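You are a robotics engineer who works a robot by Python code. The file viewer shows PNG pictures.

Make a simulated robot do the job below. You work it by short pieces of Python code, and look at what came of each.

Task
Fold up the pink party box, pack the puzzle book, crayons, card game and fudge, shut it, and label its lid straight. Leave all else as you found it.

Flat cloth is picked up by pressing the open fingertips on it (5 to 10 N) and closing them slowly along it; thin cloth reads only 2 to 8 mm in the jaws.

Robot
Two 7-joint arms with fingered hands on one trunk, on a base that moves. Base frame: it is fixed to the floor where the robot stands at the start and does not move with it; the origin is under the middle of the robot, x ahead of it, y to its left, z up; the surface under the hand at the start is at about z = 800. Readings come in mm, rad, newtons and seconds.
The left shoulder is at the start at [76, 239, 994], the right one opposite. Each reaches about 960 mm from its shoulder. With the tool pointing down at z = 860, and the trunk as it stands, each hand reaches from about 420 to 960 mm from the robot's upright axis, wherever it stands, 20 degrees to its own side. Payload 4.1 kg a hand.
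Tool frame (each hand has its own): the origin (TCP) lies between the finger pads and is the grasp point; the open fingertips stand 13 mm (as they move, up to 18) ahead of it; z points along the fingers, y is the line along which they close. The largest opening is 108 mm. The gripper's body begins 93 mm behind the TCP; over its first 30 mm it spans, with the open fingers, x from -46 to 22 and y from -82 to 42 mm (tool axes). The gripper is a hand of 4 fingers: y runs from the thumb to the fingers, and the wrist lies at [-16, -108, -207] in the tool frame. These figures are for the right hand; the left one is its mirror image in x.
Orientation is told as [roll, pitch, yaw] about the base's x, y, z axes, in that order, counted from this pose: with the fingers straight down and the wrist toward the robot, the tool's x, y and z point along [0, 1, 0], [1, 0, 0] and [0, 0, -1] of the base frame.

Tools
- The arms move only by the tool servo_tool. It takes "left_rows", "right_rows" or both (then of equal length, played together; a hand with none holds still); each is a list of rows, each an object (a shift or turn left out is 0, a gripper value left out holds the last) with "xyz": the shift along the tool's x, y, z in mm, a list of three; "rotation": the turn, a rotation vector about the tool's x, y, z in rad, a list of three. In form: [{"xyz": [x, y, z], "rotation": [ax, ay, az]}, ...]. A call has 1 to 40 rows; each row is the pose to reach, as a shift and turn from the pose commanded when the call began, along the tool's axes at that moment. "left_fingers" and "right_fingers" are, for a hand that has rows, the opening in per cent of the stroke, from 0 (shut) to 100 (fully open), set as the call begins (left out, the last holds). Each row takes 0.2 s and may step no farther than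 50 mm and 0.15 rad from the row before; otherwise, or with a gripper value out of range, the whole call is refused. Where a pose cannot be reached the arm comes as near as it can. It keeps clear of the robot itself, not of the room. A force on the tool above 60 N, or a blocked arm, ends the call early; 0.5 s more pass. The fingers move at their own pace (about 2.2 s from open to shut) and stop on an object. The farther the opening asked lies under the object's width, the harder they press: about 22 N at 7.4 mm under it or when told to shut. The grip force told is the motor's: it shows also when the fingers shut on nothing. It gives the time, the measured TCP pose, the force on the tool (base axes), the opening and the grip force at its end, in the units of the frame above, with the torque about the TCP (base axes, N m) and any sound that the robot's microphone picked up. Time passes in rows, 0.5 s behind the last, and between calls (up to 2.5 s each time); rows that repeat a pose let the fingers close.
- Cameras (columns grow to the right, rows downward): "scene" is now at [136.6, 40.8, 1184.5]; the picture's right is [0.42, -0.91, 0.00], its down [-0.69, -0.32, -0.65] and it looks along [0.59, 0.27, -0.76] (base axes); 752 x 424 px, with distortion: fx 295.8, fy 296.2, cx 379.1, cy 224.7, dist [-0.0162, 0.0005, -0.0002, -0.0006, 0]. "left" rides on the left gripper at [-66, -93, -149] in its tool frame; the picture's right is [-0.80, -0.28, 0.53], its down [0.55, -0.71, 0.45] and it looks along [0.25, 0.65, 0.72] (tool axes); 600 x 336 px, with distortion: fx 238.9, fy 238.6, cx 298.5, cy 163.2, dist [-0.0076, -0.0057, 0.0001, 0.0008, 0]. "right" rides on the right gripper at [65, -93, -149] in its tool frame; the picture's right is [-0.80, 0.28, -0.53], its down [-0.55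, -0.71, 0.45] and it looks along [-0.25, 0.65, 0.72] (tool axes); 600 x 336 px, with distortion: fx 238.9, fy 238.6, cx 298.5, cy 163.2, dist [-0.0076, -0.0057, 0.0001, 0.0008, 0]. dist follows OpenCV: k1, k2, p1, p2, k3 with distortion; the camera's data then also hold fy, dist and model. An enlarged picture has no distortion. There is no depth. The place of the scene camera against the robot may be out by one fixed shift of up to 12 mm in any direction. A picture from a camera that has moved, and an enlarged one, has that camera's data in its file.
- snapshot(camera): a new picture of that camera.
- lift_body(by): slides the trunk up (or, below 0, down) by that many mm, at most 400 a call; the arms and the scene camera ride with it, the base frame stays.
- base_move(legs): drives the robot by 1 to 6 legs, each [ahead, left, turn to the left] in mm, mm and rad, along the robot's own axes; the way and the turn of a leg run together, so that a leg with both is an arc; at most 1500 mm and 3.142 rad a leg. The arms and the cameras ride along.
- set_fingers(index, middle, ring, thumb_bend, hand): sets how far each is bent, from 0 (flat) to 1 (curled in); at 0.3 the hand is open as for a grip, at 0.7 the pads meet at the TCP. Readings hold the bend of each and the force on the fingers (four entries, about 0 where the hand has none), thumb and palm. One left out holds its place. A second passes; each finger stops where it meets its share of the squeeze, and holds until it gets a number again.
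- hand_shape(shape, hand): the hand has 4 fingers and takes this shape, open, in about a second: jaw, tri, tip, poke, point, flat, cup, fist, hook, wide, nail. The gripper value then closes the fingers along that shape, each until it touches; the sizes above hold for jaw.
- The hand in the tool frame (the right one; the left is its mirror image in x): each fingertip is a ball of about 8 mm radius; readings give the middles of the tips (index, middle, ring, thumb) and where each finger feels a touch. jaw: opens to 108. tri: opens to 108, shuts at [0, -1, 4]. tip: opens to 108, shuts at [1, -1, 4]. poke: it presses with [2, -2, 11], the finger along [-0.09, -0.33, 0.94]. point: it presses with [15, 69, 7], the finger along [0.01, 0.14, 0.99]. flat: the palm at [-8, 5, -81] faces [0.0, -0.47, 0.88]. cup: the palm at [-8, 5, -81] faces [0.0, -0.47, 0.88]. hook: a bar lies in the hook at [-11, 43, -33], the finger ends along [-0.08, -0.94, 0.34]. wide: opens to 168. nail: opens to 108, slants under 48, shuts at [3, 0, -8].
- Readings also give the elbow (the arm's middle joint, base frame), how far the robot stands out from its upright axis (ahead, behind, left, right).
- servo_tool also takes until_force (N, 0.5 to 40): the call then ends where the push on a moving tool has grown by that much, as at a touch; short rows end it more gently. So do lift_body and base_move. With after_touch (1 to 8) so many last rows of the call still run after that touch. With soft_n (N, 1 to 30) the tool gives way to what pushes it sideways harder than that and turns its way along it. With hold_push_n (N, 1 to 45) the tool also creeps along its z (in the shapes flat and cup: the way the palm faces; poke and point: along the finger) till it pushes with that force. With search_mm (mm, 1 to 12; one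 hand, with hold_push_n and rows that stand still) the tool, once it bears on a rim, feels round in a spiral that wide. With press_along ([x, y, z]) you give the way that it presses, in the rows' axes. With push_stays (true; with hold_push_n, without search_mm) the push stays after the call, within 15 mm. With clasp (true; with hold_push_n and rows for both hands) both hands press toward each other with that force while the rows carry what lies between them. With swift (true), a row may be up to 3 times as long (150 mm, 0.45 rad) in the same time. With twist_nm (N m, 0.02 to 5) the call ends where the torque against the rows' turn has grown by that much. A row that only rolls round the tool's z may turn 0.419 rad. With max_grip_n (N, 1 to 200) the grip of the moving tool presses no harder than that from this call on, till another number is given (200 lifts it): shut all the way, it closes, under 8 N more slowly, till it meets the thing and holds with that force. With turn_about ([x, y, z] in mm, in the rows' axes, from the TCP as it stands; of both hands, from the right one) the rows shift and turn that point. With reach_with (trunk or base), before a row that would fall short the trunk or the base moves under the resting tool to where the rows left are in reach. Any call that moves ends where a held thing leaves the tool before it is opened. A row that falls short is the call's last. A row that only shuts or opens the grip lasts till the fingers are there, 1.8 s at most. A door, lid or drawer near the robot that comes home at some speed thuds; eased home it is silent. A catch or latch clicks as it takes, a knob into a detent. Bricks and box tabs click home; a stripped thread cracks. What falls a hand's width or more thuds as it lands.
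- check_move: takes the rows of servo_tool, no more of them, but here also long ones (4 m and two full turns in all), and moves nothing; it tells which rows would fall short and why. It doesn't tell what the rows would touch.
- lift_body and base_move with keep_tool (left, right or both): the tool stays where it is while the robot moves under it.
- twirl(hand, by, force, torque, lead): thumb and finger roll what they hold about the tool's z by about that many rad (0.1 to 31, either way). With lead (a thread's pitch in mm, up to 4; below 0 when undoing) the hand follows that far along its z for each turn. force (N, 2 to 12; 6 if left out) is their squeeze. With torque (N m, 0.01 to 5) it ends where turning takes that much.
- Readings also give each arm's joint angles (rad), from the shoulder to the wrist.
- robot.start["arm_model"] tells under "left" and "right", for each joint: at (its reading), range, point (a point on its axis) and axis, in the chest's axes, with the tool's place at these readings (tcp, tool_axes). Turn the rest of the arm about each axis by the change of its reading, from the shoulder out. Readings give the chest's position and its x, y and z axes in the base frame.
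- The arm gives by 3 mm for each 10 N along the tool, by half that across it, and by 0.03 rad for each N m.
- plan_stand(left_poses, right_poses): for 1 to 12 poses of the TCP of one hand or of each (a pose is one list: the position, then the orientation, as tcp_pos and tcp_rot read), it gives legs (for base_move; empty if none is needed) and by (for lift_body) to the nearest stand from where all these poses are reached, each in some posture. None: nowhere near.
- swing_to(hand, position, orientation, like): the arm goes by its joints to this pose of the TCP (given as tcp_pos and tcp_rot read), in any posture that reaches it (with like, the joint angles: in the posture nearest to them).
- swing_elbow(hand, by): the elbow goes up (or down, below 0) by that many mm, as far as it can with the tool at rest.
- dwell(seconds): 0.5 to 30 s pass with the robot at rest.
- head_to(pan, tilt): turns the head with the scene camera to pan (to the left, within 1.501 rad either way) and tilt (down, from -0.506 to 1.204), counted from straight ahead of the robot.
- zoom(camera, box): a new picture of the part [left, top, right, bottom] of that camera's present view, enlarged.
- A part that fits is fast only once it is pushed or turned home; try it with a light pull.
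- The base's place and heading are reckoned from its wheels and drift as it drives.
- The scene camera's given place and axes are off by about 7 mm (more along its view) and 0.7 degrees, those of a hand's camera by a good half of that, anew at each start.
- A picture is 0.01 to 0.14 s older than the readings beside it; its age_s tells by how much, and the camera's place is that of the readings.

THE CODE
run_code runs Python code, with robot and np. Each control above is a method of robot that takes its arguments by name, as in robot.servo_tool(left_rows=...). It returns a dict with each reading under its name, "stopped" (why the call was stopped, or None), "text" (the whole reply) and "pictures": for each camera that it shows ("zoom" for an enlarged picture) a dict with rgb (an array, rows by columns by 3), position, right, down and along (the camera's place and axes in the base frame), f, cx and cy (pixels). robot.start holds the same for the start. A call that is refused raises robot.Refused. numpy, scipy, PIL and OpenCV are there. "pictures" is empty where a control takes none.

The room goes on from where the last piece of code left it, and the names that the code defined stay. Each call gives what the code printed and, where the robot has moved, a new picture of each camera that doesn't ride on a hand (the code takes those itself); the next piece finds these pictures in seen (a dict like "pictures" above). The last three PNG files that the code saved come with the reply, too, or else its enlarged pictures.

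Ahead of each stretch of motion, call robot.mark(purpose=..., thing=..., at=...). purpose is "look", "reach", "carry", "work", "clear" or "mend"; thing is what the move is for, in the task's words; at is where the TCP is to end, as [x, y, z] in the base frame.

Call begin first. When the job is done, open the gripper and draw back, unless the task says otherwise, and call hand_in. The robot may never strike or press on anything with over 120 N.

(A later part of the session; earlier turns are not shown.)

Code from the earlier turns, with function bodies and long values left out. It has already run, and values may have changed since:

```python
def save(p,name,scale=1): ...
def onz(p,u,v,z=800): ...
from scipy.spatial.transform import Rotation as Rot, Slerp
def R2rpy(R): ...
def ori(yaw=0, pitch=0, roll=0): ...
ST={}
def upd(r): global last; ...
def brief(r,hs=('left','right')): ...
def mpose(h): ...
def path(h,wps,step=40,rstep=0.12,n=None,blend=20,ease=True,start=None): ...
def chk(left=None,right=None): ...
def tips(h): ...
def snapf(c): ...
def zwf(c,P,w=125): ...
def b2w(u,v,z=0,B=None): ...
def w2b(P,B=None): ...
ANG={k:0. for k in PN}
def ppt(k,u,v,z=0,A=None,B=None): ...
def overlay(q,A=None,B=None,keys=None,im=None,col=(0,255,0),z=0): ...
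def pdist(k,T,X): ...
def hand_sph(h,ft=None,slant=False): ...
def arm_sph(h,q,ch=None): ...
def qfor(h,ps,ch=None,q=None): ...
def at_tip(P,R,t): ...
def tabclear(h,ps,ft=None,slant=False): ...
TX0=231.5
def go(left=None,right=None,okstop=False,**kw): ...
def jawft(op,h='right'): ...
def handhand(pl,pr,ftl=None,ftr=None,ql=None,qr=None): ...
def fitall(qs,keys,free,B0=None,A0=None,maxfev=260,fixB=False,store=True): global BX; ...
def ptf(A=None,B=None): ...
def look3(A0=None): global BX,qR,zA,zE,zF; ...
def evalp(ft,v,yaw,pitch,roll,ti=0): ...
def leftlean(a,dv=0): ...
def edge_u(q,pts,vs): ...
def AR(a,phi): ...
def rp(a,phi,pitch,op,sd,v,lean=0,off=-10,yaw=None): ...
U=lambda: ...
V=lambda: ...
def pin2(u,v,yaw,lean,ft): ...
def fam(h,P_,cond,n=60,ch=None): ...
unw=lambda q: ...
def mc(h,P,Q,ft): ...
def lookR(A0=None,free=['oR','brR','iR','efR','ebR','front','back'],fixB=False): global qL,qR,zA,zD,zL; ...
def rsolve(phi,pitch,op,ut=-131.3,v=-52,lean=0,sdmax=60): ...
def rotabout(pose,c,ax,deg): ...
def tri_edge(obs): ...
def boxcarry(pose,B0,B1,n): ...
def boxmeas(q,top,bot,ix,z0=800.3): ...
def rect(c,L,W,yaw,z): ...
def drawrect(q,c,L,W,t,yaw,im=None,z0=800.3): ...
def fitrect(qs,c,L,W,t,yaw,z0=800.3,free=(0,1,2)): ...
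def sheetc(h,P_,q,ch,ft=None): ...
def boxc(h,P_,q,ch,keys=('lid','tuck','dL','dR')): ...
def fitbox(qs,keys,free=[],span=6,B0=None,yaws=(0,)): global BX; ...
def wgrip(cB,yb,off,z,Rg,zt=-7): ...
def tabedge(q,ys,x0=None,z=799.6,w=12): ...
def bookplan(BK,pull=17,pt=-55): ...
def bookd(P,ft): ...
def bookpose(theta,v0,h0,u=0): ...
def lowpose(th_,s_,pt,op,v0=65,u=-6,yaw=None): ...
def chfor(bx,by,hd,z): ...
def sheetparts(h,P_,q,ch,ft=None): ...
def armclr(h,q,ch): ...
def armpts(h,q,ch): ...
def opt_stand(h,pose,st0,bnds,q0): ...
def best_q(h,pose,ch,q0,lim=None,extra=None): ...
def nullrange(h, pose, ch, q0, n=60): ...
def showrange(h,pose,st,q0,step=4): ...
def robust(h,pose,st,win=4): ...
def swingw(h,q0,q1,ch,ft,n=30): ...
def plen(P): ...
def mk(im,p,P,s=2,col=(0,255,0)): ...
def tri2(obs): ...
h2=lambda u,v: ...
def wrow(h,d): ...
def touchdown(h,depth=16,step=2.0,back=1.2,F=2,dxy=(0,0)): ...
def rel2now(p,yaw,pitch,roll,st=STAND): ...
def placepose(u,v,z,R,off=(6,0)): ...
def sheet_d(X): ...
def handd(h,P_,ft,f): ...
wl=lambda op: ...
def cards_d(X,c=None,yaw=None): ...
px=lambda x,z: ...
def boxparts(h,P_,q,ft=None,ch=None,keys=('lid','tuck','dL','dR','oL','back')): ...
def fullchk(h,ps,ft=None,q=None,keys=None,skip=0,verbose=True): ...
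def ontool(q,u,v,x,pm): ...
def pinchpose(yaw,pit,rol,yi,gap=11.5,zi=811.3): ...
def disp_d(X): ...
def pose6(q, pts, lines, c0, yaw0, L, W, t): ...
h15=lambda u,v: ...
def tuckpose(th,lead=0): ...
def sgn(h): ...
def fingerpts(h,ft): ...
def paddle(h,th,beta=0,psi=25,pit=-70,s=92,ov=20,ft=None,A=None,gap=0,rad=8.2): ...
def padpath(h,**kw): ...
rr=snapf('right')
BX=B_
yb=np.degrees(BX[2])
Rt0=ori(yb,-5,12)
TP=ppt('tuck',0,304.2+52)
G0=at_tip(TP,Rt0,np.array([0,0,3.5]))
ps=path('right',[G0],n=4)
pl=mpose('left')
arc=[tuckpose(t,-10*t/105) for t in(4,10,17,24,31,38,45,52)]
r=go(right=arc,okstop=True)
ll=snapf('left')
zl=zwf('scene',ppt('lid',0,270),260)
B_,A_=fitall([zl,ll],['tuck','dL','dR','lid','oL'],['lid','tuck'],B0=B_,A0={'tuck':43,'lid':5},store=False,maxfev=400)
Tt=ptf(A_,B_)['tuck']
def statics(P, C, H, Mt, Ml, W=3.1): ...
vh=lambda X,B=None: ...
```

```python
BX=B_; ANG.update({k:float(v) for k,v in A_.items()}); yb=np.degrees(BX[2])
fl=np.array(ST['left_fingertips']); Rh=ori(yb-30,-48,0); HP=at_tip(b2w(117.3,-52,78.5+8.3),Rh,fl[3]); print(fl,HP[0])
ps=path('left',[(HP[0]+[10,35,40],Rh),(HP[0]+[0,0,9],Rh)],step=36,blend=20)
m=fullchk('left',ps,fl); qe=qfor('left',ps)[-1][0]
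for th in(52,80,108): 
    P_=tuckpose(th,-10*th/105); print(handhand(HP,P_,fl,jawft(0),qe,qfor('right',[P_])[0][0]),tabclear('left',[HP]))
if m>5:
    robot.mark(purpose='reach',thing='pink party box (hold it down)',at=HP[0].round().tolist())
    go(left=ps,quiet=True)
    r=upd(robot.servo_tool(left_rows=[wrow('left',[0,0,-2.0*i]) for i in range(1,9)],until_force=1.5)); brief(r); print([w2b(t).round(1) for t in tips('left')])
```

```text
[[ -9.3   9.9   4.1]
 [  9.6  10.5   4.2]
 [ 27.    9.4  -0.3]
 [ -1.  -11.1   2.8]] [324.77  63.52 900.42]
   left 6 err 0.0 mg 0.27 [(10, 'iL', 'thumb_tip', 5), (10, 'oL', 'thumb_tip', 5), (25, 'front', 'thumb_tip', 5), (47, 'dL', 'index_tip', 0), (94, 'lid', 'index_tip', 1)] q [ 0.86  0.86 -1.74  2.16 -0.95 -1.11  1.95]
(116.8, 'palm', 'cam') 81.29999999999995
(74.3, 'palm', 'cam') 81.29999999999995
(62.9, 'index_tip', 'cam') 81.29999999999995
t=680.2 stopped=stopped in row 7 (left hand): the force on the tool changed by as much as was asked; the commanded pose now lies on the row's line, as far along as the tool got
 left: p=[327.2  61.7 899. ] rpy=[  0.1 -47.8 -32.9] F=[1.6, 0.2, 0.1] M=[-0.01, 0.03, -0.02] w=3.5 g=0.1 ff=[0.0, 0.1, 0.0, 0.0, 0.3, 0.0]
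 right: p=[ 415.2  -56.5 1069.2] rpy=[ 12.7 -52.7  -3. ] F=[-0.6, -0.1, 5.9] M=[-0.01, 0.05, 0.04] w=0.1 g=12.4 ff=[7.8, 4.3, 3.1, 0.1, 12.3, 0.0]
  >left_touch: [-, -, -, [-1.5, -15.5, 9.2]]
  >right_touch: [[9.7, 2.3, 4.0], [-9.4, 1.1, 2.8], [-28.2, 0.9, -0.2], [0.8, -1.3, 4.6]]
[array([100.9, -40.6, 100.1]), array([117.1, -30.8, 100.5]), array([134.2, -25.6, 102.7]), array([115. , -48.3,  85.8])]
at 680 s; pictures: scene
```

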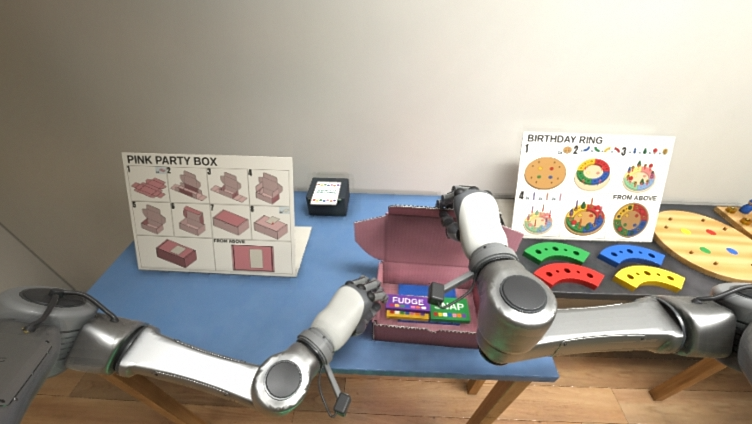

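```python
ll=snapf('left'); rr=snapf('right'); zl=zwf('scene',ppt('lid',0,270),260)
B_,A_=fitall([zl,ll,rr],['tuck','dL','lid'],['lid','tuck'],fixB=True,store=True,maxfev=300)
pr=mpose('right'); tipm=np.array([0,0,3.5]); Pn=pr[0]+pr[1]@tipm; Tt=ptf()['tuck']; loc=(Pn-Tt[1])@Tt[0]; print('pinch on tuck',(loc-[304.2,0,0]).round(1))
th0=ANG['tuck']; be0=ANG['lid']; pit0=np.degrees(R2rpy(pr[1]))[1]
def tuckpose2(th,be=None):
    be=be0 if be is None else be; T_=ptf({'tuck':th,'lid':be})['tuck']; k=(th-th0)/(105-th0)
    Rr=rotabout(pr,Pn,U(),-k*(100+pit0))[1]; return at_tip(T_[0]@loc+T_[1],Rr,tipm)
ths=np.linspace(th0,105,11)[1:]; arc=[tuckpose2(t) for t in ths]; print(th0,[p_[0].round(0).tolist() for p_ in arc[::3]])
if 'every row is in reach' in chk(right=arc):
    robot.mark(purpose='work',thing='pink party box (fold the tuck flap)',at=arc[-1][0].round().tolist())
    r=go(right=arc+[arc[-1]]*2,okstop=True); brief(r,('left',)); print(ST['right_joint angles'])
    ll=snapf('left'); zl=zwf('scene',ppt('lid',0,270),260)
    B_,A_=fitall([zl,ll],['tuck','dL','lid'],['lid','tuck'],A0={'tuck':100},store=False,maxfev=400)
    save(overlay(ll,A=A_,B=B_,keys=['tuck','dL','dR','lid','back','oL','front']),'l.png',2); save(overlay(zl,A=A_,B=B_,keys=['tuck','dL','dR','lid','front']),'z.png',1.5)
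```

```text
B [365.55 -54.26] -2.99 {'lid': 6.0, 'tuck': 39.4} gain 1.024
pinch on tuck [47.9  1.1 -2.1]
39.37733918574661 [[411.0, -56.0, 1065.0], [401.0, -56.0, 1051.0], [396.0, -56.0, 1035.0], [397.0, -56.0, 1018.0]]
every row is in reach
right fingertips at the last pose, as now bent (base frame): [[400.0, -44.0, 1023.0], [403.0, -63.0, 1023.0], [402.0, -82.0, 1023.0], [400.0, -54.0, 1009.0]]
t=683.0 stopped=None
 right: p=[ 397.1  -55.8 1016.9] rpy=[-167.1  -79.9  176.8] F=[-1.0, 0.5, 4.2] M=[-0.07, -0.04, 0.1] w=0.1 g=12.1 ff=[7.8, 4.4, 2.8, 0.0, 10.6, 0.0]
  >left_mean force: [-0.1, -0.79, 2.14]
  >left_touch: [-, -, -, [-5.3, -12.7, 13.0]]
  >right_mean force: [-0.46, 0.78, 4.49]
  >right_touch: [[10.2, 1.0, 5.1], [-9.0, 1.3, 4.9], [-28.3, 0.4, 1.5], [0.9, -2.5, 1.5]]
t=683.0 stopped=None
 left: p=[327.2  61.7 899.4] rpy=[  0.2 -48.  -32.7] F=[0.8, -0.2, 2.0] M=[0.01, 0.03, 0.02] w=3.9 g=0.0 ff=[0.1, 0.0, 0.0, 0.1, 2.2, 0.0]
  >left_mean force: [-0.1, -0.79, 2.14]
  >left_touch: [-, -, -, [-5.3, -12.7, 13.0]]
  >right_mean force: [-0.46, 0.78, 4.49]
  >right_touch: [[10.2, 1.0, 5.1], [-9.0, 1.3, 4.9], [-28.3, 0.4, 1.5], [0.9, -2.5, 1.5]]
[0.726, 0.789, -1.508, 1.765, -1.628, -1.632, 2.15]
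B [364.83 -55.9 ] 0.22 {'lid': 4.7, 'tuck': 103.3} gain 1.53
at 683 s; pictures: scene, l.png, z.png
```

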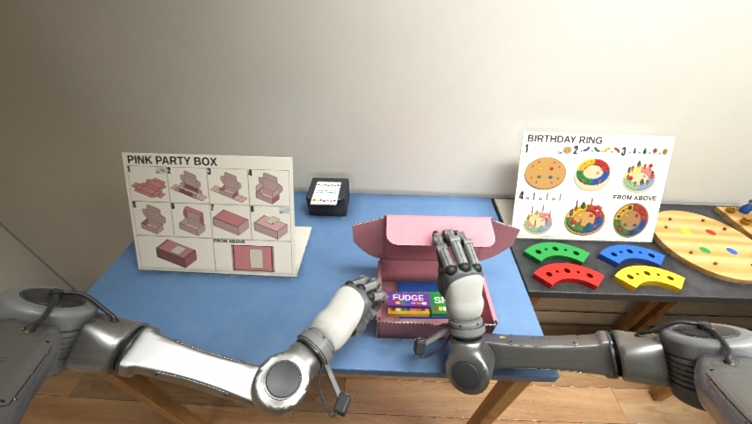

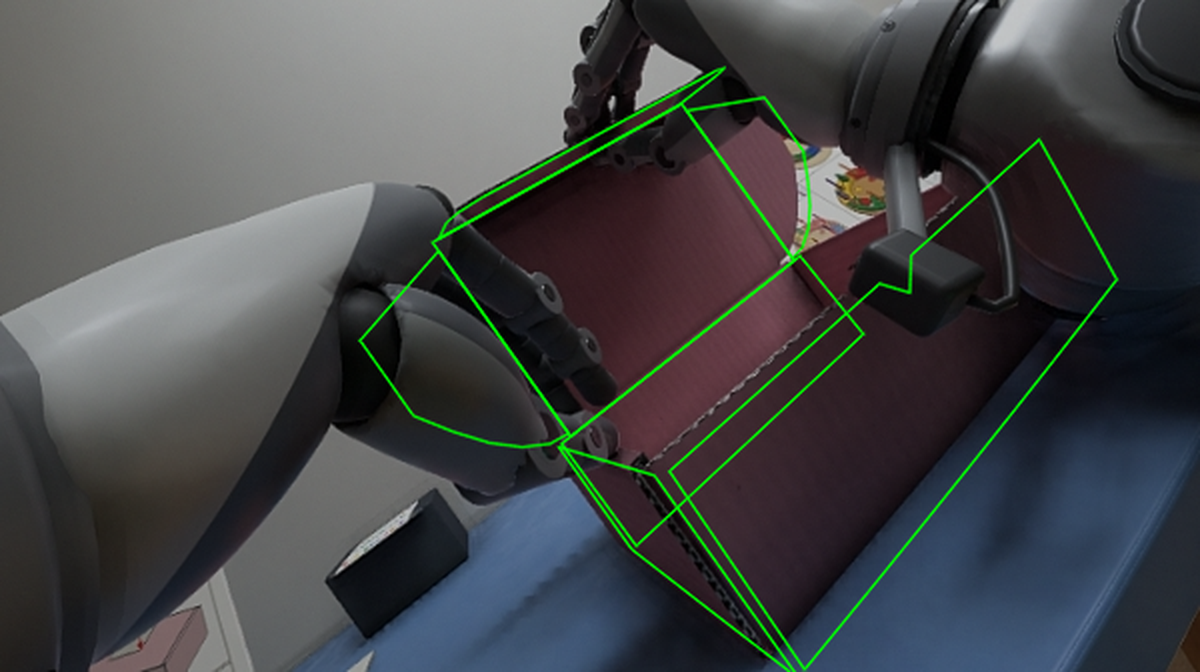

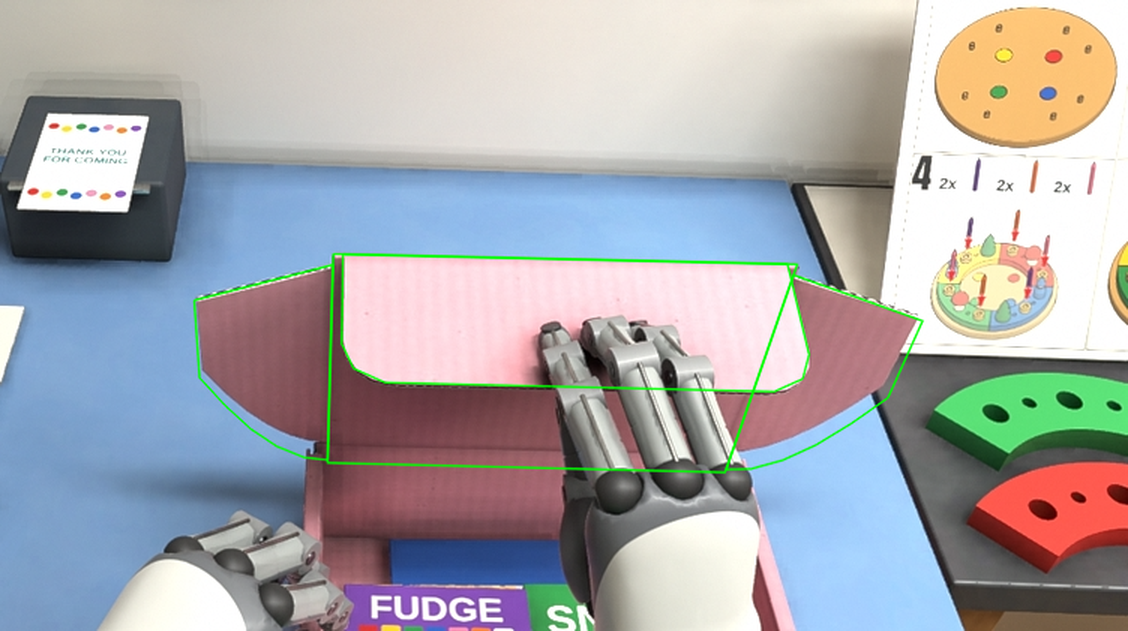

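```python
rr=snapf('right'); ps_=snapf('scene')
fitbox([zl,ll,rr],['front','oL','oR','dL','dR','back'],free=['lid'],span=9,B0=[375,-56,np.radians(0.2)],yaws=(-1,0,1))
B_,A_=fitall([zl,ll,rr],['front','oL','tuck','dL','dR','lid'],['lid','tuck'],A0={'tuck':98},store=True,maxfev=500)
save(overlay(ll,keys=['tuck','dL','dR','lid','back','oL','front']),'l.png',2); save(overlay(zl,keys=['tuck','dL','dR','lid','front']),'z.png',1.5); save(overlay(rr,keys=['tuck','dL','dR','lid','front','oL','back']),'r.png',2); print([w2b(t).round(1) for t in tips('left')])
```

```text
B [379.38 -54.89] 0.24 {'lid': 10.7} gain 1.206
B [379.41 -55.92] 0.53 {'lid': 10.5, 'tuck': 95.7} gain 1.077
[array([105. , -48.1, 100.5]), array([120.6, -37.4, 100.9]), array([137.4, -31.3, 103.1]), array([119.6, -55. ,  86.2])]
at 683 s; pictures: l.png, z.png, r.png
```

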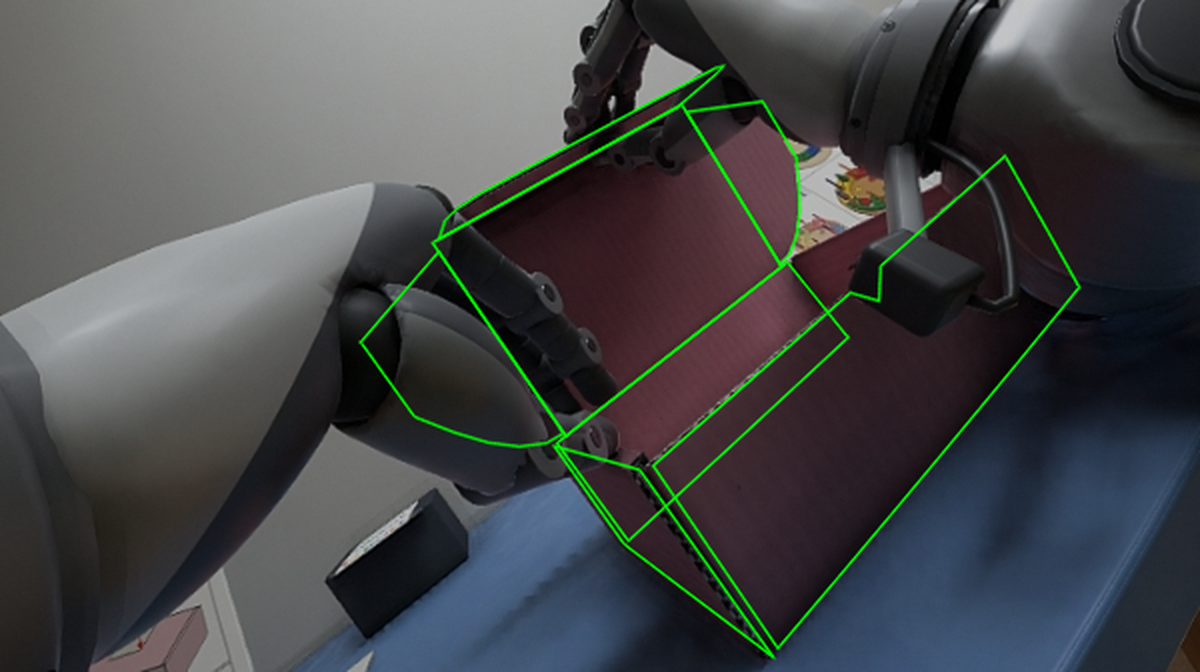

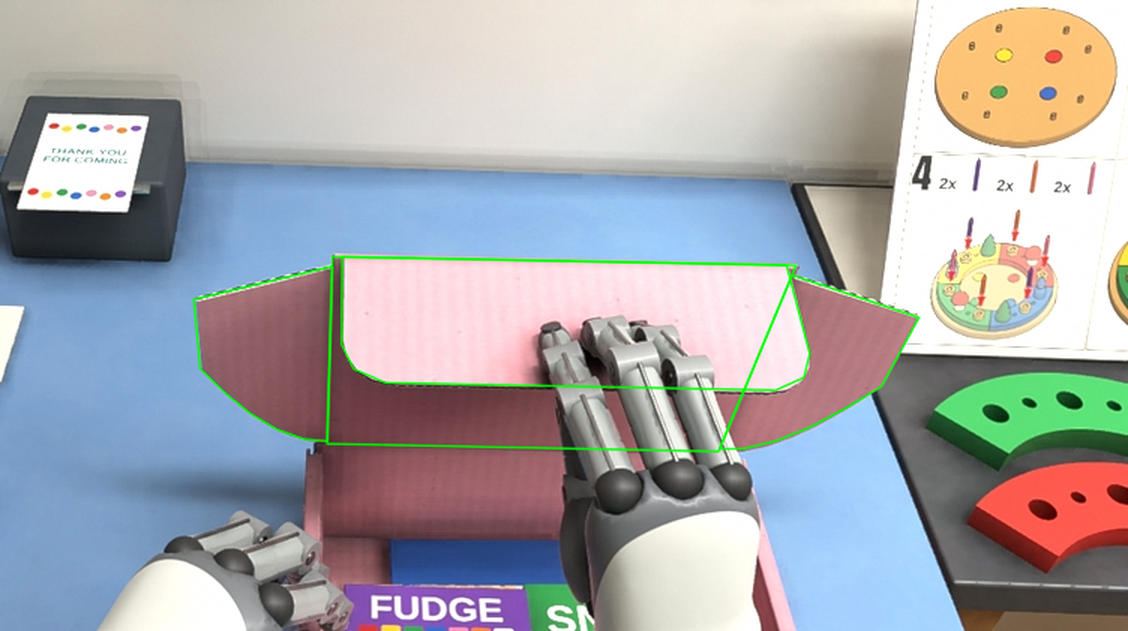

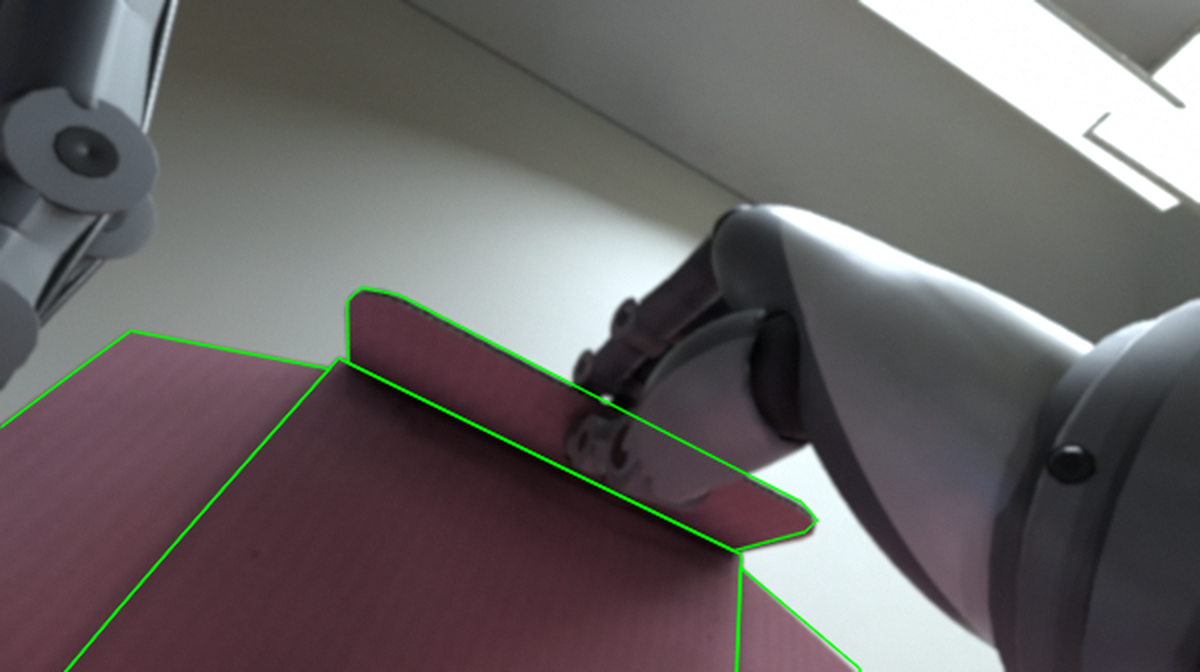

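```python
yb=np.degrees(BX[2]); pr=mpose('right'); Pn=pr[0]+pr[1]@tipm; Tt=ptf()['tuck']; loc=(Pn-Tt[1])@Tt[0]; print((loc-[304.2,0,0]).round(1)); th0=ANG['tuck']; be0=ANG['lid']
def tp3(th,be,rot):
    T_=ptf({'tuck':th,'lid':be})['tuck']; return at_tip(T_[0]@loc+T_[1],rotabout(pr,Pn,U(),rot)[1],tipm)
arc=[tp3(101,9,-2),tp3(106,7.5,-4),tp3(108,7,-4),tp3(108,7,-4)]+[tp3(t,b,r_) for t,b,r_ in((102,6,2),(93,5,10),(84,4,18),(75,3.5,26),(66,3,34),(58,2.5,41),(54,2.5,44))]
print([p_[0].round(0).tolist() for p_ in arc])
if 'every row is in reach' in chk(right=arc):
    r=go(right=arc+[arc[-1]]*2,okstop=True); print(ST['right_joint angles'])
    robot.mark(purpose='clear',thing='pink party box (tuck flap)',at=arc[-1][0].round().tolist())
    r=go(right=[arc[-1]]*3,rf=24,okstop=True)
    ll=snapf('left'); zl=zwf('scene',ppt('lid',0,270),260); rr=snapf('right')
    B_,A_=fitall([zl,ll,rr],['front','oL','tuck','dL','dR','lid'],['lid','tuck'],A0={'tuck':50,'lid':2.5},store=True,maxfev=600)
    save(overlay(ll,keys=['tuck','dL','dR','lid','back','oL','front']),'l.png',2); save(overlay(zl,keys=['tuck','dL','dR','lid','front']),'z.png',1.5)
```

```text
[50.   0.5  1.5]
[[402.0, -56.0, 1014.0], [407.0, -56.0, 1011.0], [408.0, -56.0, 1010.0], [408.0, -56.0, 1010.0], [409.0, -56.0, 1016.0], [410.0, -56.0, 1025.0], [413.0, -56.0, 1034.0], [416.0, -56.0, 1043.0], [420.0, -56.0, 1051.0], [425.0, -56.0, 1058.0], [427.0, -56.0, 1061.0]]
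every row is in reach
right fingertips at the last pose, as now bent (base frame): [[434.0, -44.0, 1062.0], [437.0, -63.0, 1062.0], [437.0, -82.0, 1062.0], [425.0, -53.0, 1052.0]]
t=683.9 stopped=stopped in row 3 (right hand): the arm was blocked (forearm on something outside); the commanded pose is now the measured one
 right: p=[ 401.1  -55.9 1016. ] rpy=[-169.4  -76.9  179.5] F=[0.6, -1.0, 4.1] M=[-0.02, -0.08, 0.07] w=0.1 g=11.8 ff=[7.8, 4.3, 2.9, 0.0, 10.8, 0.0]
  >left_touch: [-, -, -, [-4.0, -15.7, 13.2]]
  >right_touch: [[9.9, 1.0, 5.1], [-8.2, 1.3, 5.0], [-27.9, 1.3, 1.2], [1.3, -2.2, 2.4]]
[0.733, 0.771, -1.499, 1.702, -1.665, -1.649, 2.194]
Traceback (most recent call last):
  File "code314", line 9, in <module>
    r=go(right=[arc[-1]]*3,rf=24,okstop=True)
  File "code37", line 5, in go
    r=_go2(left=left,right=right,**kw)
  File "code32", line 19, in go
    return _go(left=left,right=right,**kw)
  File "code14", line 47, in go
    r=upd(robot.servo_tool(**kw))
          ~~~~~~~~~~~~~~~~^^^^^^
Refused: row 1 steps farther than a row can; nothing moved
at 684 s; hardest press of base, trunk or arm so far: 57 N; pictures: scene
```

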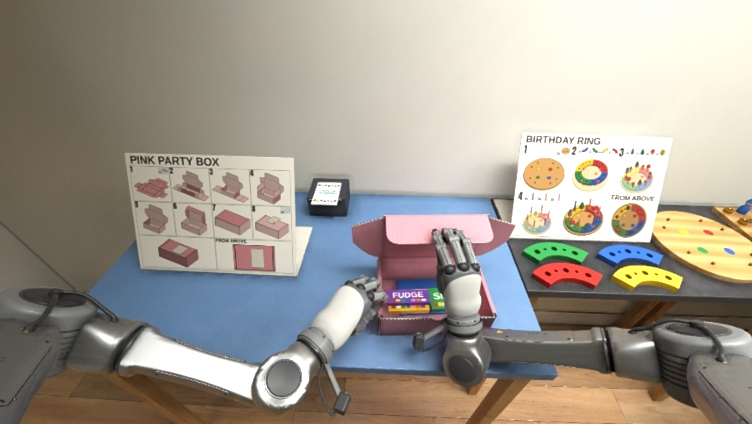

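```python
def table_d(X):
    dx=np.maximum(0,TX0+0.0155*X[:,1]-X[:,0]); dy=np.maximum(0,-313-X[:,1]); dz=np.maximum(0,np.maximum(X[:,2]-800.5,772-X[:,2])); return np.sqrt(dx**2+dy**2+dz**2)
print(TX0)
for h in('right','left'):
    a=arm_sph(h,np.array(ST[h+'_joint angles'])); X=np.array([s[0] for s in a]); r_=np.array([s[1] for s in a]); d=table_d(X)-r_; j=np.argmin(d); print(h,d[j].round(1),a[j][2],X[j].round(0),'w5',X[-3].round(0),'wrist',X[-1].round(0))
print(last['text'][:1800])
ps_=snapf('scene'); print([onz(ps_,u,v,800).round(0) for u,v in((556,378),(400,371),(200,363))]); save(zwf('scene',[230,-90,820],200),'z.png',1.5)
```

```text
231.5
right -10.9 fore [ 274. -140.  835.] w5 [ 259. -130.  845.] wrist [ 228. -108.  867.]
left 84.3 fore [152. 222. 900.] w5 [149. 214. 920.] wrist [143. 198. 960.]
time: 683.9
left_tcp_pos: [327.0, 63.4, 899.9]
left_tcp_rot: [0.001, -0.837, -0.574]
left_contact_force: [-0.5, 1.7, 1.7]
left_moment: [-0.01, 0.04, -0.04]
left_width: 2.7
left_finger_force: 0.0
left_shape: jaw
left_bend: [0.68, 0.68, 0.68, 0.69]
left_finger forces: [0.1, 0.0, 0.1, 0.0, 3.0, 0.0]
left_fingertips: [[-9.3, 9.9, 4.1], [9.6, 10.5, 4.2], [27.0, 9.4, -0.3], [0.4, -11.7, 3.8]]
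left_touch: [-, -, -, [-4.0, -15.7, 13.2]]
left_joint angles: [0.85, 0.841, -1.749, 2.14, -0.955, -1.112, 1.957]
left_elbow: [165.7, 516.9, 1044.3]
right_tcp_pos: [401.1, -55.9, 1016.0]
right_tcp_rot: [-2.956, -1.342, 3.132]
right_contact_force: [0.6, -1.0, 4.1]
right_moment: [-0.02, -0.08, 0.07]
right_width: 0.1
right_finger_force: 11.8
right_shape: jaw
right_bend: [0.69, 0.7, 0.7, 0.69]
right_finger forces: [7.8, 4.3, 2.9, 0.0, 10.8, 0.0]
right_fingertips: [[10.1, 5.9, 4.8], [-9.0, 6.3, 4.6], [-28.0, 6.3, 1.0], [0.7, -7.4, 1.9]]
right_touch: [[9.9, 1.0, 5.1], [-8.2, 1.3, 5.0], [-27.9, 1.3, 1.2], [1.3, -2.2, 2.4]]
right_joint angles: [0.733, 0.771, -1.499, 1.702, -1.665, -1.649, 2.194]
right_elbow: [173.6, -401.1, 1007.1]
right joints allow a turn about the tool's z of: [1.396, -4.363]
the right forearm leant on something, up to 60 N
trunk travel left (down, up): [-716.0, 224.0]
robot x, y, heading: [-164.7, 44.2, 0.024]
stands out: [579.0, 289.0, 547.0, 530.0]
chest position: [-162.6, 44.4, 1208.5]
chest axes: [[0.9997, 0.0239, -0.0007], [-0.0239, 0.9997, 0.0001], [0.0007, -0.0001, 1.0]]
head pan, tilt: [0.002, 0.723]
hardest press of base, trunk or arm so far: 57 N
stops so far: 2, the hardest at 63 N
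stopped in row 3 (right hand): the arm was blocked (forearm on something outside); the commanded pose is now the measured one
[array([ 226., -299.,  800.]), array([232.,  14., 800.]), array([234., 424., 800.])]
at 684 s; hardest press of base, trunk or arm so far: 57 N; pictures: z.png
```

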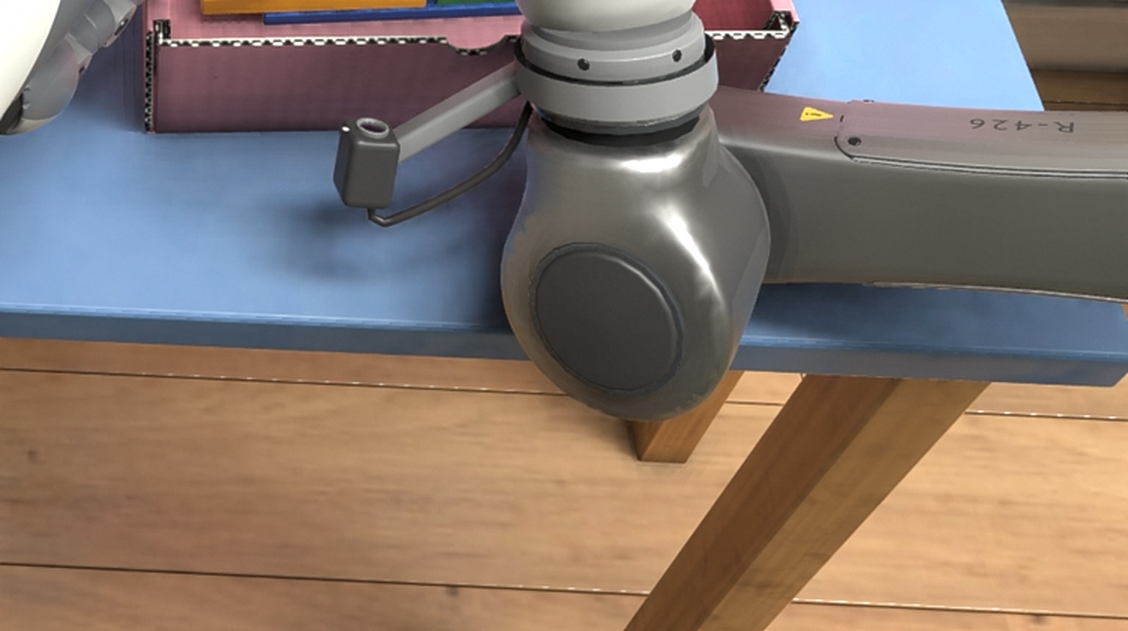

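```python
def fullchk(h,ps,ft=None,q=None,keys=None,skip=0,verbose=True,A=None,ignore=(),ch=None):
    o=qfor(h,ps,q=q,ch=ch); best={}
    for i,(P_,k) in enumerate(zip(ps,o)):
        if i<skip: continue
        T=ptf(A[i] if isinstance(A,list) else A)
        f=ft[i] if isinstance(ft,list) else ft
        S=[(P_[0]+P_[1]@a,r,n) for a,r,n in hand_sph(h,f)]+arm_sph(h,k[0],ch)
        X=np.array([s[0] for s in S]); r=np.array([s[1] for s in S]); nm=np.array([s[2] for s in S])
        D={kk:pdist(kk,T,X)-r for kk in (keys or ('lid','tuck','dL','dR','oL','iL','oR','iR','back','front'))}; D['room']=sheet_d(X)-r; D['table']=table_d(X)-r
        for kk,d in D.items():
            for ik,pre_ in ignore:
                if ik==kk: d=np.where([n.startswith(pre_) for n in nm],999,d)
            j=int(np.argmin(d))
            if kk not in best or d[j]<best[kk][0]: best[kk]=(round(float(d[j])),kk,str(nm[j]),i)
    out=sorted(best.values())
    if verbose: print('  ',h,len(ps),'err',round(max(k[1] for k in o),3),'mg',round(min(k[3] for k in o),2),out[:5],'q',o[-1][0].round(2))
    return out[0][0] if max(k[1] for k in o)<0.02 else -99
FING=('index','middle','ring','thumb')
def armtab(h,ps,q=None):
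    out=[]
    for k in qfor(h,ps,q=q):
        a=arm_sph(h,k[0]); X=np.array([s[0] for s in a]); r_=np.array([s[1] for s in a]); out.append(round(float((table_d(X)-r_).min())))
    return out
_go_prev=go
def go(left=None,right=None,**kw):
    for h,ps in(('left',left),('right',right)):
        if ps:
            c=armtab(h,ps); c0=armtab(h,[mpose(h)])[0]
            if min(c)<min(12,c0-0.5): raise RuntimeError(f'{h}: arm to table {c}')
    return _go_prev(left=left,right=right,**kw)
ll=snapf('left'); zl=zwf('scene',ppt('lid',0,270),260); rr=snapf('right')
fitbox([zl,ll,rr],['front','oL','oR','dL','dR','back'],free=['lid'],span=6,yaws=(-1,0,1,2))
B_,A_=fitall([zl,ll,rr],['front','oL','tuck','dL','dR','lid'],['lid','tuck'],store=True,maxfev=500)
pr=mpose('right'); Pn=pr[0]+pr[1]@tipm; Tt=ptf()['tuck']; loc=(Pn-Tt[1])@Tt[0]; print((loc-[304.2,0,0]).round(1)); th0=ANG['tuck']; be0=ANG['lid']
arc=[tp3(np.interp(k,[0,1],[th0,52]),np.interp(k,[0,.6,1],[be0,4,2.5]),r_) for k,r_ in((0.02,5),(.1,12),(.22,19),(.36,26),(.52,33),(.68,39),(.84,44),(.95,47),(1,48))]
print([p_[0].round(0).tolist() for p_ in arc],armtab('right',arc))
if 'every row is in reach' in chk(right=arc):
    robot.mark(purpose='mend',thing='pink party box (ease the tuck flap back, arm off the table)',at=arc[-1][0].round().tolist())
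    r=go(right=arc+[arc[-1]]*2,okstop=True); print(ST['right_joint angles'])
```

```text
B [388.25 -53.28] 2.67 {'lid': 12.1} gain 1.087
B [390.03 -57.13] 3.25 {'lid': 12.5, 'tuck': 93.5} gain 1.208
[51.1  1.   1.5]
[[402.0, -56.0, 1017.0], [404.0, -56.0, 1022.0], [408.0, -56.0, 1029.0], [414.0, -55.0, 1037.0], [421.0, -55.0, 1045.0], [428.0, -54.0, 1052.0], [433.0, -54.0, 1058.0], [436.0, -54.0, 1062.0], [438.0, -54.0, 1063.0]] [0, 21, 47, 77, 108, 137, 161, 176, 182]
every row is in reach
right fingertips at the last pose, as now bent (base frame): [[445.0, -43.0, 1065.0], [448.0, -61.0, 1064.0], [448.0, -81.0, 1065.0], [436.0, -53.0, 1054.0]]
t=686.3 stopped=None
 right: p=[ 439.5  -54.9 1063. ] rpy=[  5.6 -54.9   4.5] F=[0.6, -0.5, 0.8] M=[0.0, -0.01, 0.03] w=0.0 g=11.5 ff=[6.7, 3.2, 2.4, 0.1, 11.7, 0.0]
  >left_mean force: [-0.04, 0.18, 0.38]
  >left_touch: [-, -, -, [-3.7, -13.8, 13.4]]
  >right_mean force: [0.44, 0.49, 0.24]
  >right_touch: [[10.5, 1.1, 4.9], [-10.1, 0.3, 4.1], [-26.4, 0.4, 1.3], [1.3, -2.9, 1.5]]
[0.869, 0.949, -1.358, 2.307, -0.618, -1.415, 1.752]
at 686 s; hardest press of base, trunk or arm so far: 57 N; pictures: scene, 1490_zoom.png
```

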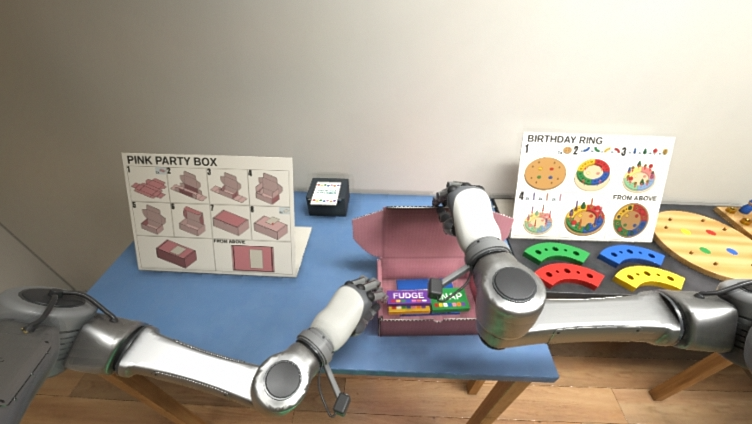

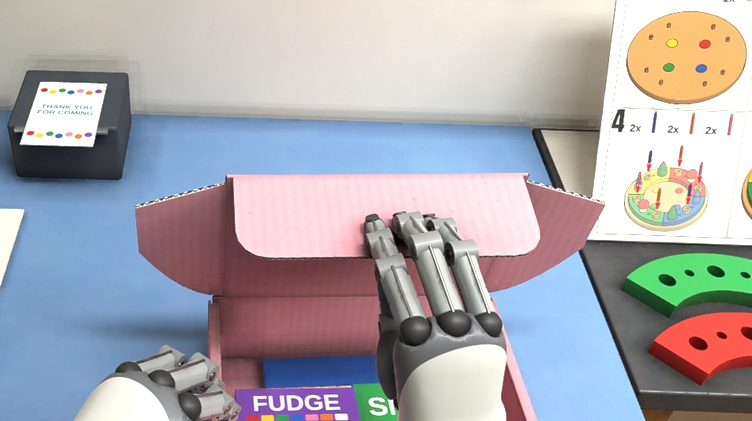

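```python
ANG.update(tuck=50,lid=2.5); yb=np.degrees(BX[2]); pr=mpose('right'); pl=mpose('left'); PIT=-62
def padpre(h): 
    P_=paddle(h,ANG['dL' if h=='left' else 'dR'],psi=27,pit=PIT,s=97,ov=24); return (P_[0]+U()*sgn(h)*22+V()*-3,P_[1])
PLp,PRp=padpre('left'),padpre('right'); print(PLp[0],PRp[0])
out=(pr[0]-pr[1][:,2]*42,pr[1])
psR=[pr,pr]+path('right',[out,(np.array([390,-190,1070.]),ori(15,-55,5)),(PRp[0]+[-45,-30,20],PRp[1]),PRp],step=36,blend=28)
psL=[pl,pl]+path('left',[(pl[0]+[3,20,35],pl[1]),(PLp[0]+[-45,28,0],PLp[1]),PLp],n=len(psR)-2,blend=28)
fR=[jawft(24)]*5+[jawft(24)]*(len(psR)-5)
m1=fullchk('right',psR,jawft(22),skip=4); m2=fullchk('left',psL,jawft(4,'left'),skip=4); print(armtab('right',psR),armtab('left',psL))
if min(m1,m2)>4 and 'every row is in reach' in chk(left=psL,right=psR):
    robot.mark(purpose='reach',thing='pink party box (side flaps)',at=PRp[0].round().tolist())
    r=go(left=psL,right=psR,rf=22,max_grip_n=200,okstop=True); print(ST['left_joint angles'],ST['right_joint angles'])
    ll=snapf('left'); zl=zwf('scene',ppt('lid',0,230),260); rr=snapf('right')
    fitbox([zl,ll,rr],['front','oL','oR','dL','dR','back','lid'],free=['lid'],span=4.5,yaws=(-1,0,1))
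    B_,A_=fitall([zl,ll,rr],['front','oL','oR','tuck','dL','dR','lid'],['lid','tuck','dL','dR'],store=True,maxfev=700)
    K_=['tuck','dL','dR','lid','back','oL','oR','front']; save(overlay(ll,keys=K_),'l.png',2); save(overlay(zl,keys=K_),'z.png',1.5); save(overlay(rr,keys=K_),'r.png',2)
```

```text
[476.52 162.02 950.02] [ 497.79 -265.11  950.16]
   right 15 err 0.237 mg 0.0 [(13, 'tuck', 'middle_tip', 4), (18, 'dR', 'index', 14), (77, 'lid', 'index_tip', 9), (93, 'room', 'ring_tip', 14), (101, 'oR', 'thumb_tip', 14)] q [ 0.98  1.38 -1.74  1.65 -1.5  -0.97  2.97]
   left 15 err 0.0 mg 0.28 [(18, 'dL', 'index', 14), (45, 'oL', 'thumb_tip', 4), (49, 'iL', 'thumb_tip', 4), (57, 'front', 'thumb_tip', 4), (61, 'table', 'fore', 11)] q [ 0.9   0.98 -1.59  1.82 -1.16 -1.01  2.39]
[182, 182, 197, 206, 205, 203, 202, 198, 188, 187, 179, 162, 154, 141, 131] [82, 82, 92, 99, 102, 96, 88, 80, 73, 68, 64, 61, 62, 62, 62]
at 686 s; hardest press of base, trunk or arm so far: 57 N; pictures: none, as the robot has not moved
```

```python
def paddle(h,th,beta=0,psi=25,pit=-62,s=97,ov=24,ft=None,A=None,gap=0,rad=8.2,tw=0):
    k='dL' if h=='left' else 'dR'; sg=sgn(h); AA={**(A or {}),k:th}; AA['lid']=AA.get('lid',ANG['lid'])+beta; T_=ptf(AA)
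    E=ppt(k,sg*177.7,153.6+s,0,AA); R=ori(yb-sg*psi,pit,0); ft=jawft(4,h) if ft is None else ft; FP=fingerpts(h,ft); tip=FP[-1]
    f=R@np.array([0,-0.38,0.925]); R=Rot.from_rotvec(f*np.radians(tw*sg)).as_matrix()@R
    n=np.cross([0,0,1.],f); n/=np.linalg.norm(n); n*=np.sign(n@U())*sg
    off=25.
    for _ in range(12):
        P_=at_tip(E+n*off+f*ov,R,tip); d=pdist(k,T_,P_[0]+FP@R.T).min()-rad-gap; off-=d
    return at_tip(E+n*off+f*ov,R,tip)
for pit in(-50,-62):
  for tw in(-20,0,20,35):
    P_=paddle('right',3.5,psi=27,pit=pit,tw=tw); Pp_=(P_[0]-U()*22,P_[1])
    ps=path('right',[out,(np.array([390,-190,1070.]),ori(15,-55,5)),(Pp_[0]+[-45,-30,20],Pp_[1]),Pp_],step=36,blend=28)
    P2=[paddle('right',t,b,psi=ps_i,pit=pit,tw=tw) for t,b,ps_i in((4,0,27),(35,0,14),(70,0,12),(95,0,12),(95,18,12),(95,35,12))]
    o=qfor('right',ps+P2); print(pit,tw,'thumb dir u',round(-P_[1][:,1]@U(),2),o[len(ps)][0].round(2),o[-1][0].round(2),round(max(k[1] for k in o),3),round(min(k[3] for k in o),2),armtab('right',ps+P2)[-6:])
    fullchk('right',P2,jawft(4),q=o[len(ps)][0],A=[{'dR':t,'lid':2.5+b} for t,b in((4,0),(35,0),(70,0),(95,0),(95,18),(95,35))],ignore=[('dR','index')])
```

```text
-50 -20 thumb dir u 0.01 [ 0.62  1.33 -1.24  1.89 -0.99 -0.72  2.51] [ 0.46  1.08 -1.4   2.17 -0.91 -1.39  2.11] 0.001 0.04 [116, 99, 102, 102, 91, 79]
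   right 6 err 0.0 mg 0.27 [(-2, 'oR', 'thumb_tip', 5), (-1, 'iR', 'thumb_tip', 5), (3, 'dR', 'thumb_tip', 2), (24, 'front', 'thumb', 5), (28, 'tuck', 'index', 5)] q [ 0.46  1.08 -1.4   2.17 -0.91 -1.39  2.11]
-50 0 thumb dir u -0.29 [ 0.85  1.42 -1.44  1.73 -1.52 -0.58  2.97] [ 0.59  1.27 -1.52  2.1  -1.11 -1.07  2.26] 0.179 0.0 [166, 127, 109, 105, 87, 68]
   right 6 err 0.124 mg 0.0 [(0, 'oR', 'thumb_tip', 5), (4, 'iR', 'thumb_tip', 5), (10, 'dR', 'thumb_tip', 2), (30, 'front', 'thumb', 5), (31, 'tuck', 'index', 5)] q [ 0.59  1.27 -1.52  2.1  -1.11 -1.07  2.26]
-50 20 thumb dir u -0.55 [ 1.61  1.21 -2.54  1.64 -1.47 -1.04  2.97] [ 1.41  1.19 -2.51  1.96 -1.29 -1.24  2.66] 0.274 0.0 [172, 173, 167, 158, 132, 102]
   right 6 err 0.241 mg 0.0 [(5, 'oR', 'thumb_tip', 5), (10, 'iR', 'thumb_tip', 5), (15, 'dR', 'middle_tip', 3), (33, 'tuck', 'index', 5), (39, 'lid', 'middle_tip', 3)] q [ 1.41  1.19 -2.51  1.96 -1.29 -1.24  2.66]
-50 35 thumb dir u -0.7 [ 1.64  1.19 -2.54  1.55 -1.68 -1.05  2.97] [ 1.5   1.22 -2.51  1.86 -1.55 -1.06  2.79] 0.361 0.0 [184, 188, 186, 182, 158, 129]
   right 6 err 0.33 mg 0.0 [(9, 'oR', 'thumb_tip', 5), (12, 'dR', 'middle_tip', 3), (14, 'iR', 'thumb_tip', 5), (34, 'tuck', 'index', 5), (35, 'lid', 'middle_tip', 3)] q [ 1.5   1.22 -2.51  1.86 -1.55 -1.06  2.79]
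-62 -20 thumb dir u 0.09 [ 0.55  1.25 -1.19  1.77 -1.27 -0.84  2.76] [ 0.34  1.01 -1.27  2.02 -1.18 -1.34  2.25] 0.001 0.04 [84, 56, 55, 55, 47, 42]
   right 6 err 0.0 mg 0.21 [(-2, 'oR', 'thumb_tip', 5), (-1, 'iR', 'thumb_tip', 5), (1, 'dR', 'thumb_tip', 1), (12, 'front', 'thumb', 5), (39, 'lid', 'index_tip', 3)] q [ 0.34  1.01 -1.27  2.02 -1.18 -1.34  2.25]
-62 0 thumb dir u -0.21 [ 0.97  1.35 -1.71  1.65 -1.51 -0.95  2.97] [ 0.71  1.2  -1.72  1.96 -1.3  -1.31  2.44] 0.231 0.0 [124, 94, 72, 67, 46, 29]
   right 6 err 0.205 mg 0.0 [(0, 'oR', 'thumb_tip', 5), (4, 'iR', 'thumb_tip', 5), (9, 'dR', 'thumb_tip', 2), (21, 'front', 'thumb', 5), (29, 'table', 'fore', 5)] q [ 0.71  1.2  -1.72  1.96 -1.3  -1.31  2.44]
-62 20 thumb dir u -0.48 [ 1.52  1.13 -2.54  1.53 -1.48 -1.32  2.97] [ 1.32  1.1  -2.49  1.86 -1.34 -1.49  2.63] 0.239 0.0 [137, 133, 124, 117, 92, 63]
   right 6 err 0.205 mg 0.0 [(5, 'oR', 'thumb_tip', 5), (10, 'iR', 'thumb_tip', 5), (15, 'dR', 'middle_tip', 4), (36, 'lid', 'middle_tip', 3), (37, 'front', 'thumb', 5)] q [ 1.32  1.1  -2.49  1.86 -1.34 -1.49  2.63]
-62 35 thumb dir u -0.63 [ 1.55  1.12 -2.54  1.42 -1.69 -1.3   2.97] [ 1.4   1.15 -2.5   1.79 -1.56 -1.31  2.67] 0.284 0.0 [160, 160, 150, 144, 120, 92]
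   right 6 err 0.251 mg 0.0 [(9, 'oR', 'thumb_tip', 5), (12, 'dR', 'middle_tip', 3), (14, 'iR', 'thumb_tip', 5), (32, 'lid', 'middle_tip', 3), (46, 'tuck', 'middle', 5)] q [ 1.4   1.15 -2.5   1.79 -1.56 -1.31  2.67]
at 686 s; hardest press of base, trunk or arm so far: 57 N; pictures: none, as the robot has not moved
```

```python
TW={'left':-8,'right':-18}; PIT=-62; SS=104; OV=24
def pad(h,th,beta=0,psi=12,**kw): return paddle(h,th,beta,psi=psi,pit=PIT,s=SS,ov=OV,tw=TW[h],**kw)
def padpre(h): 
    P_=pad(h,ANG['dL' if h=='left' else 'dR'],psi=26); return (P_[0]+U()*sgn(h)*18+V()*-2,P_[1])
PLp,PRp=padpre('left'),padpre('right'); print(PLp[0],PRp[0])
Rm=Rot.from_rotvec(Rot.from_matrix(PRp[1]@pr[1].T).as_rotvec()*.5).as_matrix()@pr[1]
psR=[pr,pr]+path('right',[out,(np.array([395,-190,1070.]),Rm),(PRp[0]+[-45,-28,22],PRp[1]),PRp],step=36,blend=28)
psL=[pl,pl]+path('left',[(pl[0]+[3,20,35],pl[1]),(PLp[0]+[-45,28,0],PLp[1]),PLp],n=len(psR)-2,blend=28)
m1=fullchk('right',psR,jawft(22),skip=4); m2=fullchk('left',psL,jawft(4,'left'),skip=4); print(armtab('right',psR),armtab('left',psL))
if min(m1,m2)>4 and 'every row is in reach' in chk(left=psL,right=psR):
    robot.mark(purpose='reach',thing='pink party box (side flaps)',at=PRp[0].round().tolist())
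    r=go(left=psL,right=psR,rf=18,max_grip_n=200,okstop=True); print(ST['left_joint angles'],ST['right_joint angles'])
    ll=snapf('left'); zl=zwf('scene',ppt('lid',0,230),260); rr=snapf('right')
    fitbox([zl,ll,rr],['front','oL','oR','dL','dR','back','lid'],free=['lid'],span=4.5,yaws=(-1,0,1))
    B_,A_=fitall([zl,ll,rr],['front','oL','oR','tuck','dL','dR','lid'],['lid','tuck','dL','dR'],store=True,maxfev=700)
    K_=['tuck','dL','dR','lid','back','oL','oR','front']; save(overlay(ll,keys=K_),'l.png',2); save(overlay(zl,keys=K_),'z.png',1.5); save(overlay(rr,keys=K_),'r.png',2)
```

```text
[476.32 157.09 956.28] [ 495.18 -258.65  955.72]
   right 14 err 0.0 mg 0.04 [(13, 'tuck', 'middle_tip', 4), (18, 'dR', 'index', 13), (74, 'lid', 'index_tip', 8), (80, 'oR', 'cam', 13), (82, 'front', 'cam', 13)] q [ 0.57  1.3  -1.21  1.76 -1.32 -0.84  2.83]
   left 14 err 0.0 mg 0.28 [(15, 'dL', 'index', 13), (47, 'oL', 'thumb_tip', 4), (52, 'iL', 'thumb_tip', 4), (58, 'table', 'fore', 10), (60, 'front', 'thumb_tip', 4)] q [ 0.87  0.92 -1.56  1.87 -1.02 -1.15  2.28]
[182, 182, 197, 205, 201, 195, 190, 177, 157, 145, 141, 134, 119, 105] [82, 82, 92, 101, 102, 95, 87, 79, 71, 65, 58, 60, 60, 60]
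every row is in reach
left fingertips at the last pose, as now bent (base frame): [[481.0, 146.0, 964.0], [486.0, 164.0, 962.0], [488.0, 181.0, 963.0], [472.0, 155.0, 945.0]]
right fingertips at the last pose, as now bent (base frame): [[499.0, -247.0, 960.0], [503.0, -266.0, 956.0], [506.0, -283.0, 954.0], [492.0, -256.0, 947.0]]
t=690.8 stopped=None
 left: p=[476.2 157.7 955.5] rpy=[-10.4 -61.5  -7.6] F=[-0.7, -0.6, 0.2] M=[0.0, -0.01, 0.0] w=3.9 g=0.0 ff=[0.0, 0.0, 0.1, 0.0, 0.1, 0.0]
 right: p=[ 494.6 -257.9  954.3] rpy=[ 22.5 -58.6  -4.2] F=[0.5, -0.1, 0.1] M=[0.0, -0.01, -0.01] w=20.3 g=0.0 ff=[0.0, 0.1, 0.0, 0.1, 0.0, 0.0]
[0.876, 0.923, -1.559, 1.883, -1.021, -1.148, 2.279] [0.567, 1.307, -1.213, 1.775, -1.309, -0.846, 2.826]
B [388.16 -57.64] 2.84 {'lid': 1.6} gain 1.057
B [388.35 -57.66] 2.83 {'lid': 1.7, 'tuck': 51.9, 'dL': 1.5, 'dR': 3.7} gain 1.066
at 691 s; hardest press of base, trunk or arm so far: 57 N; pictures: scene, l.png, z.png, r.png
```

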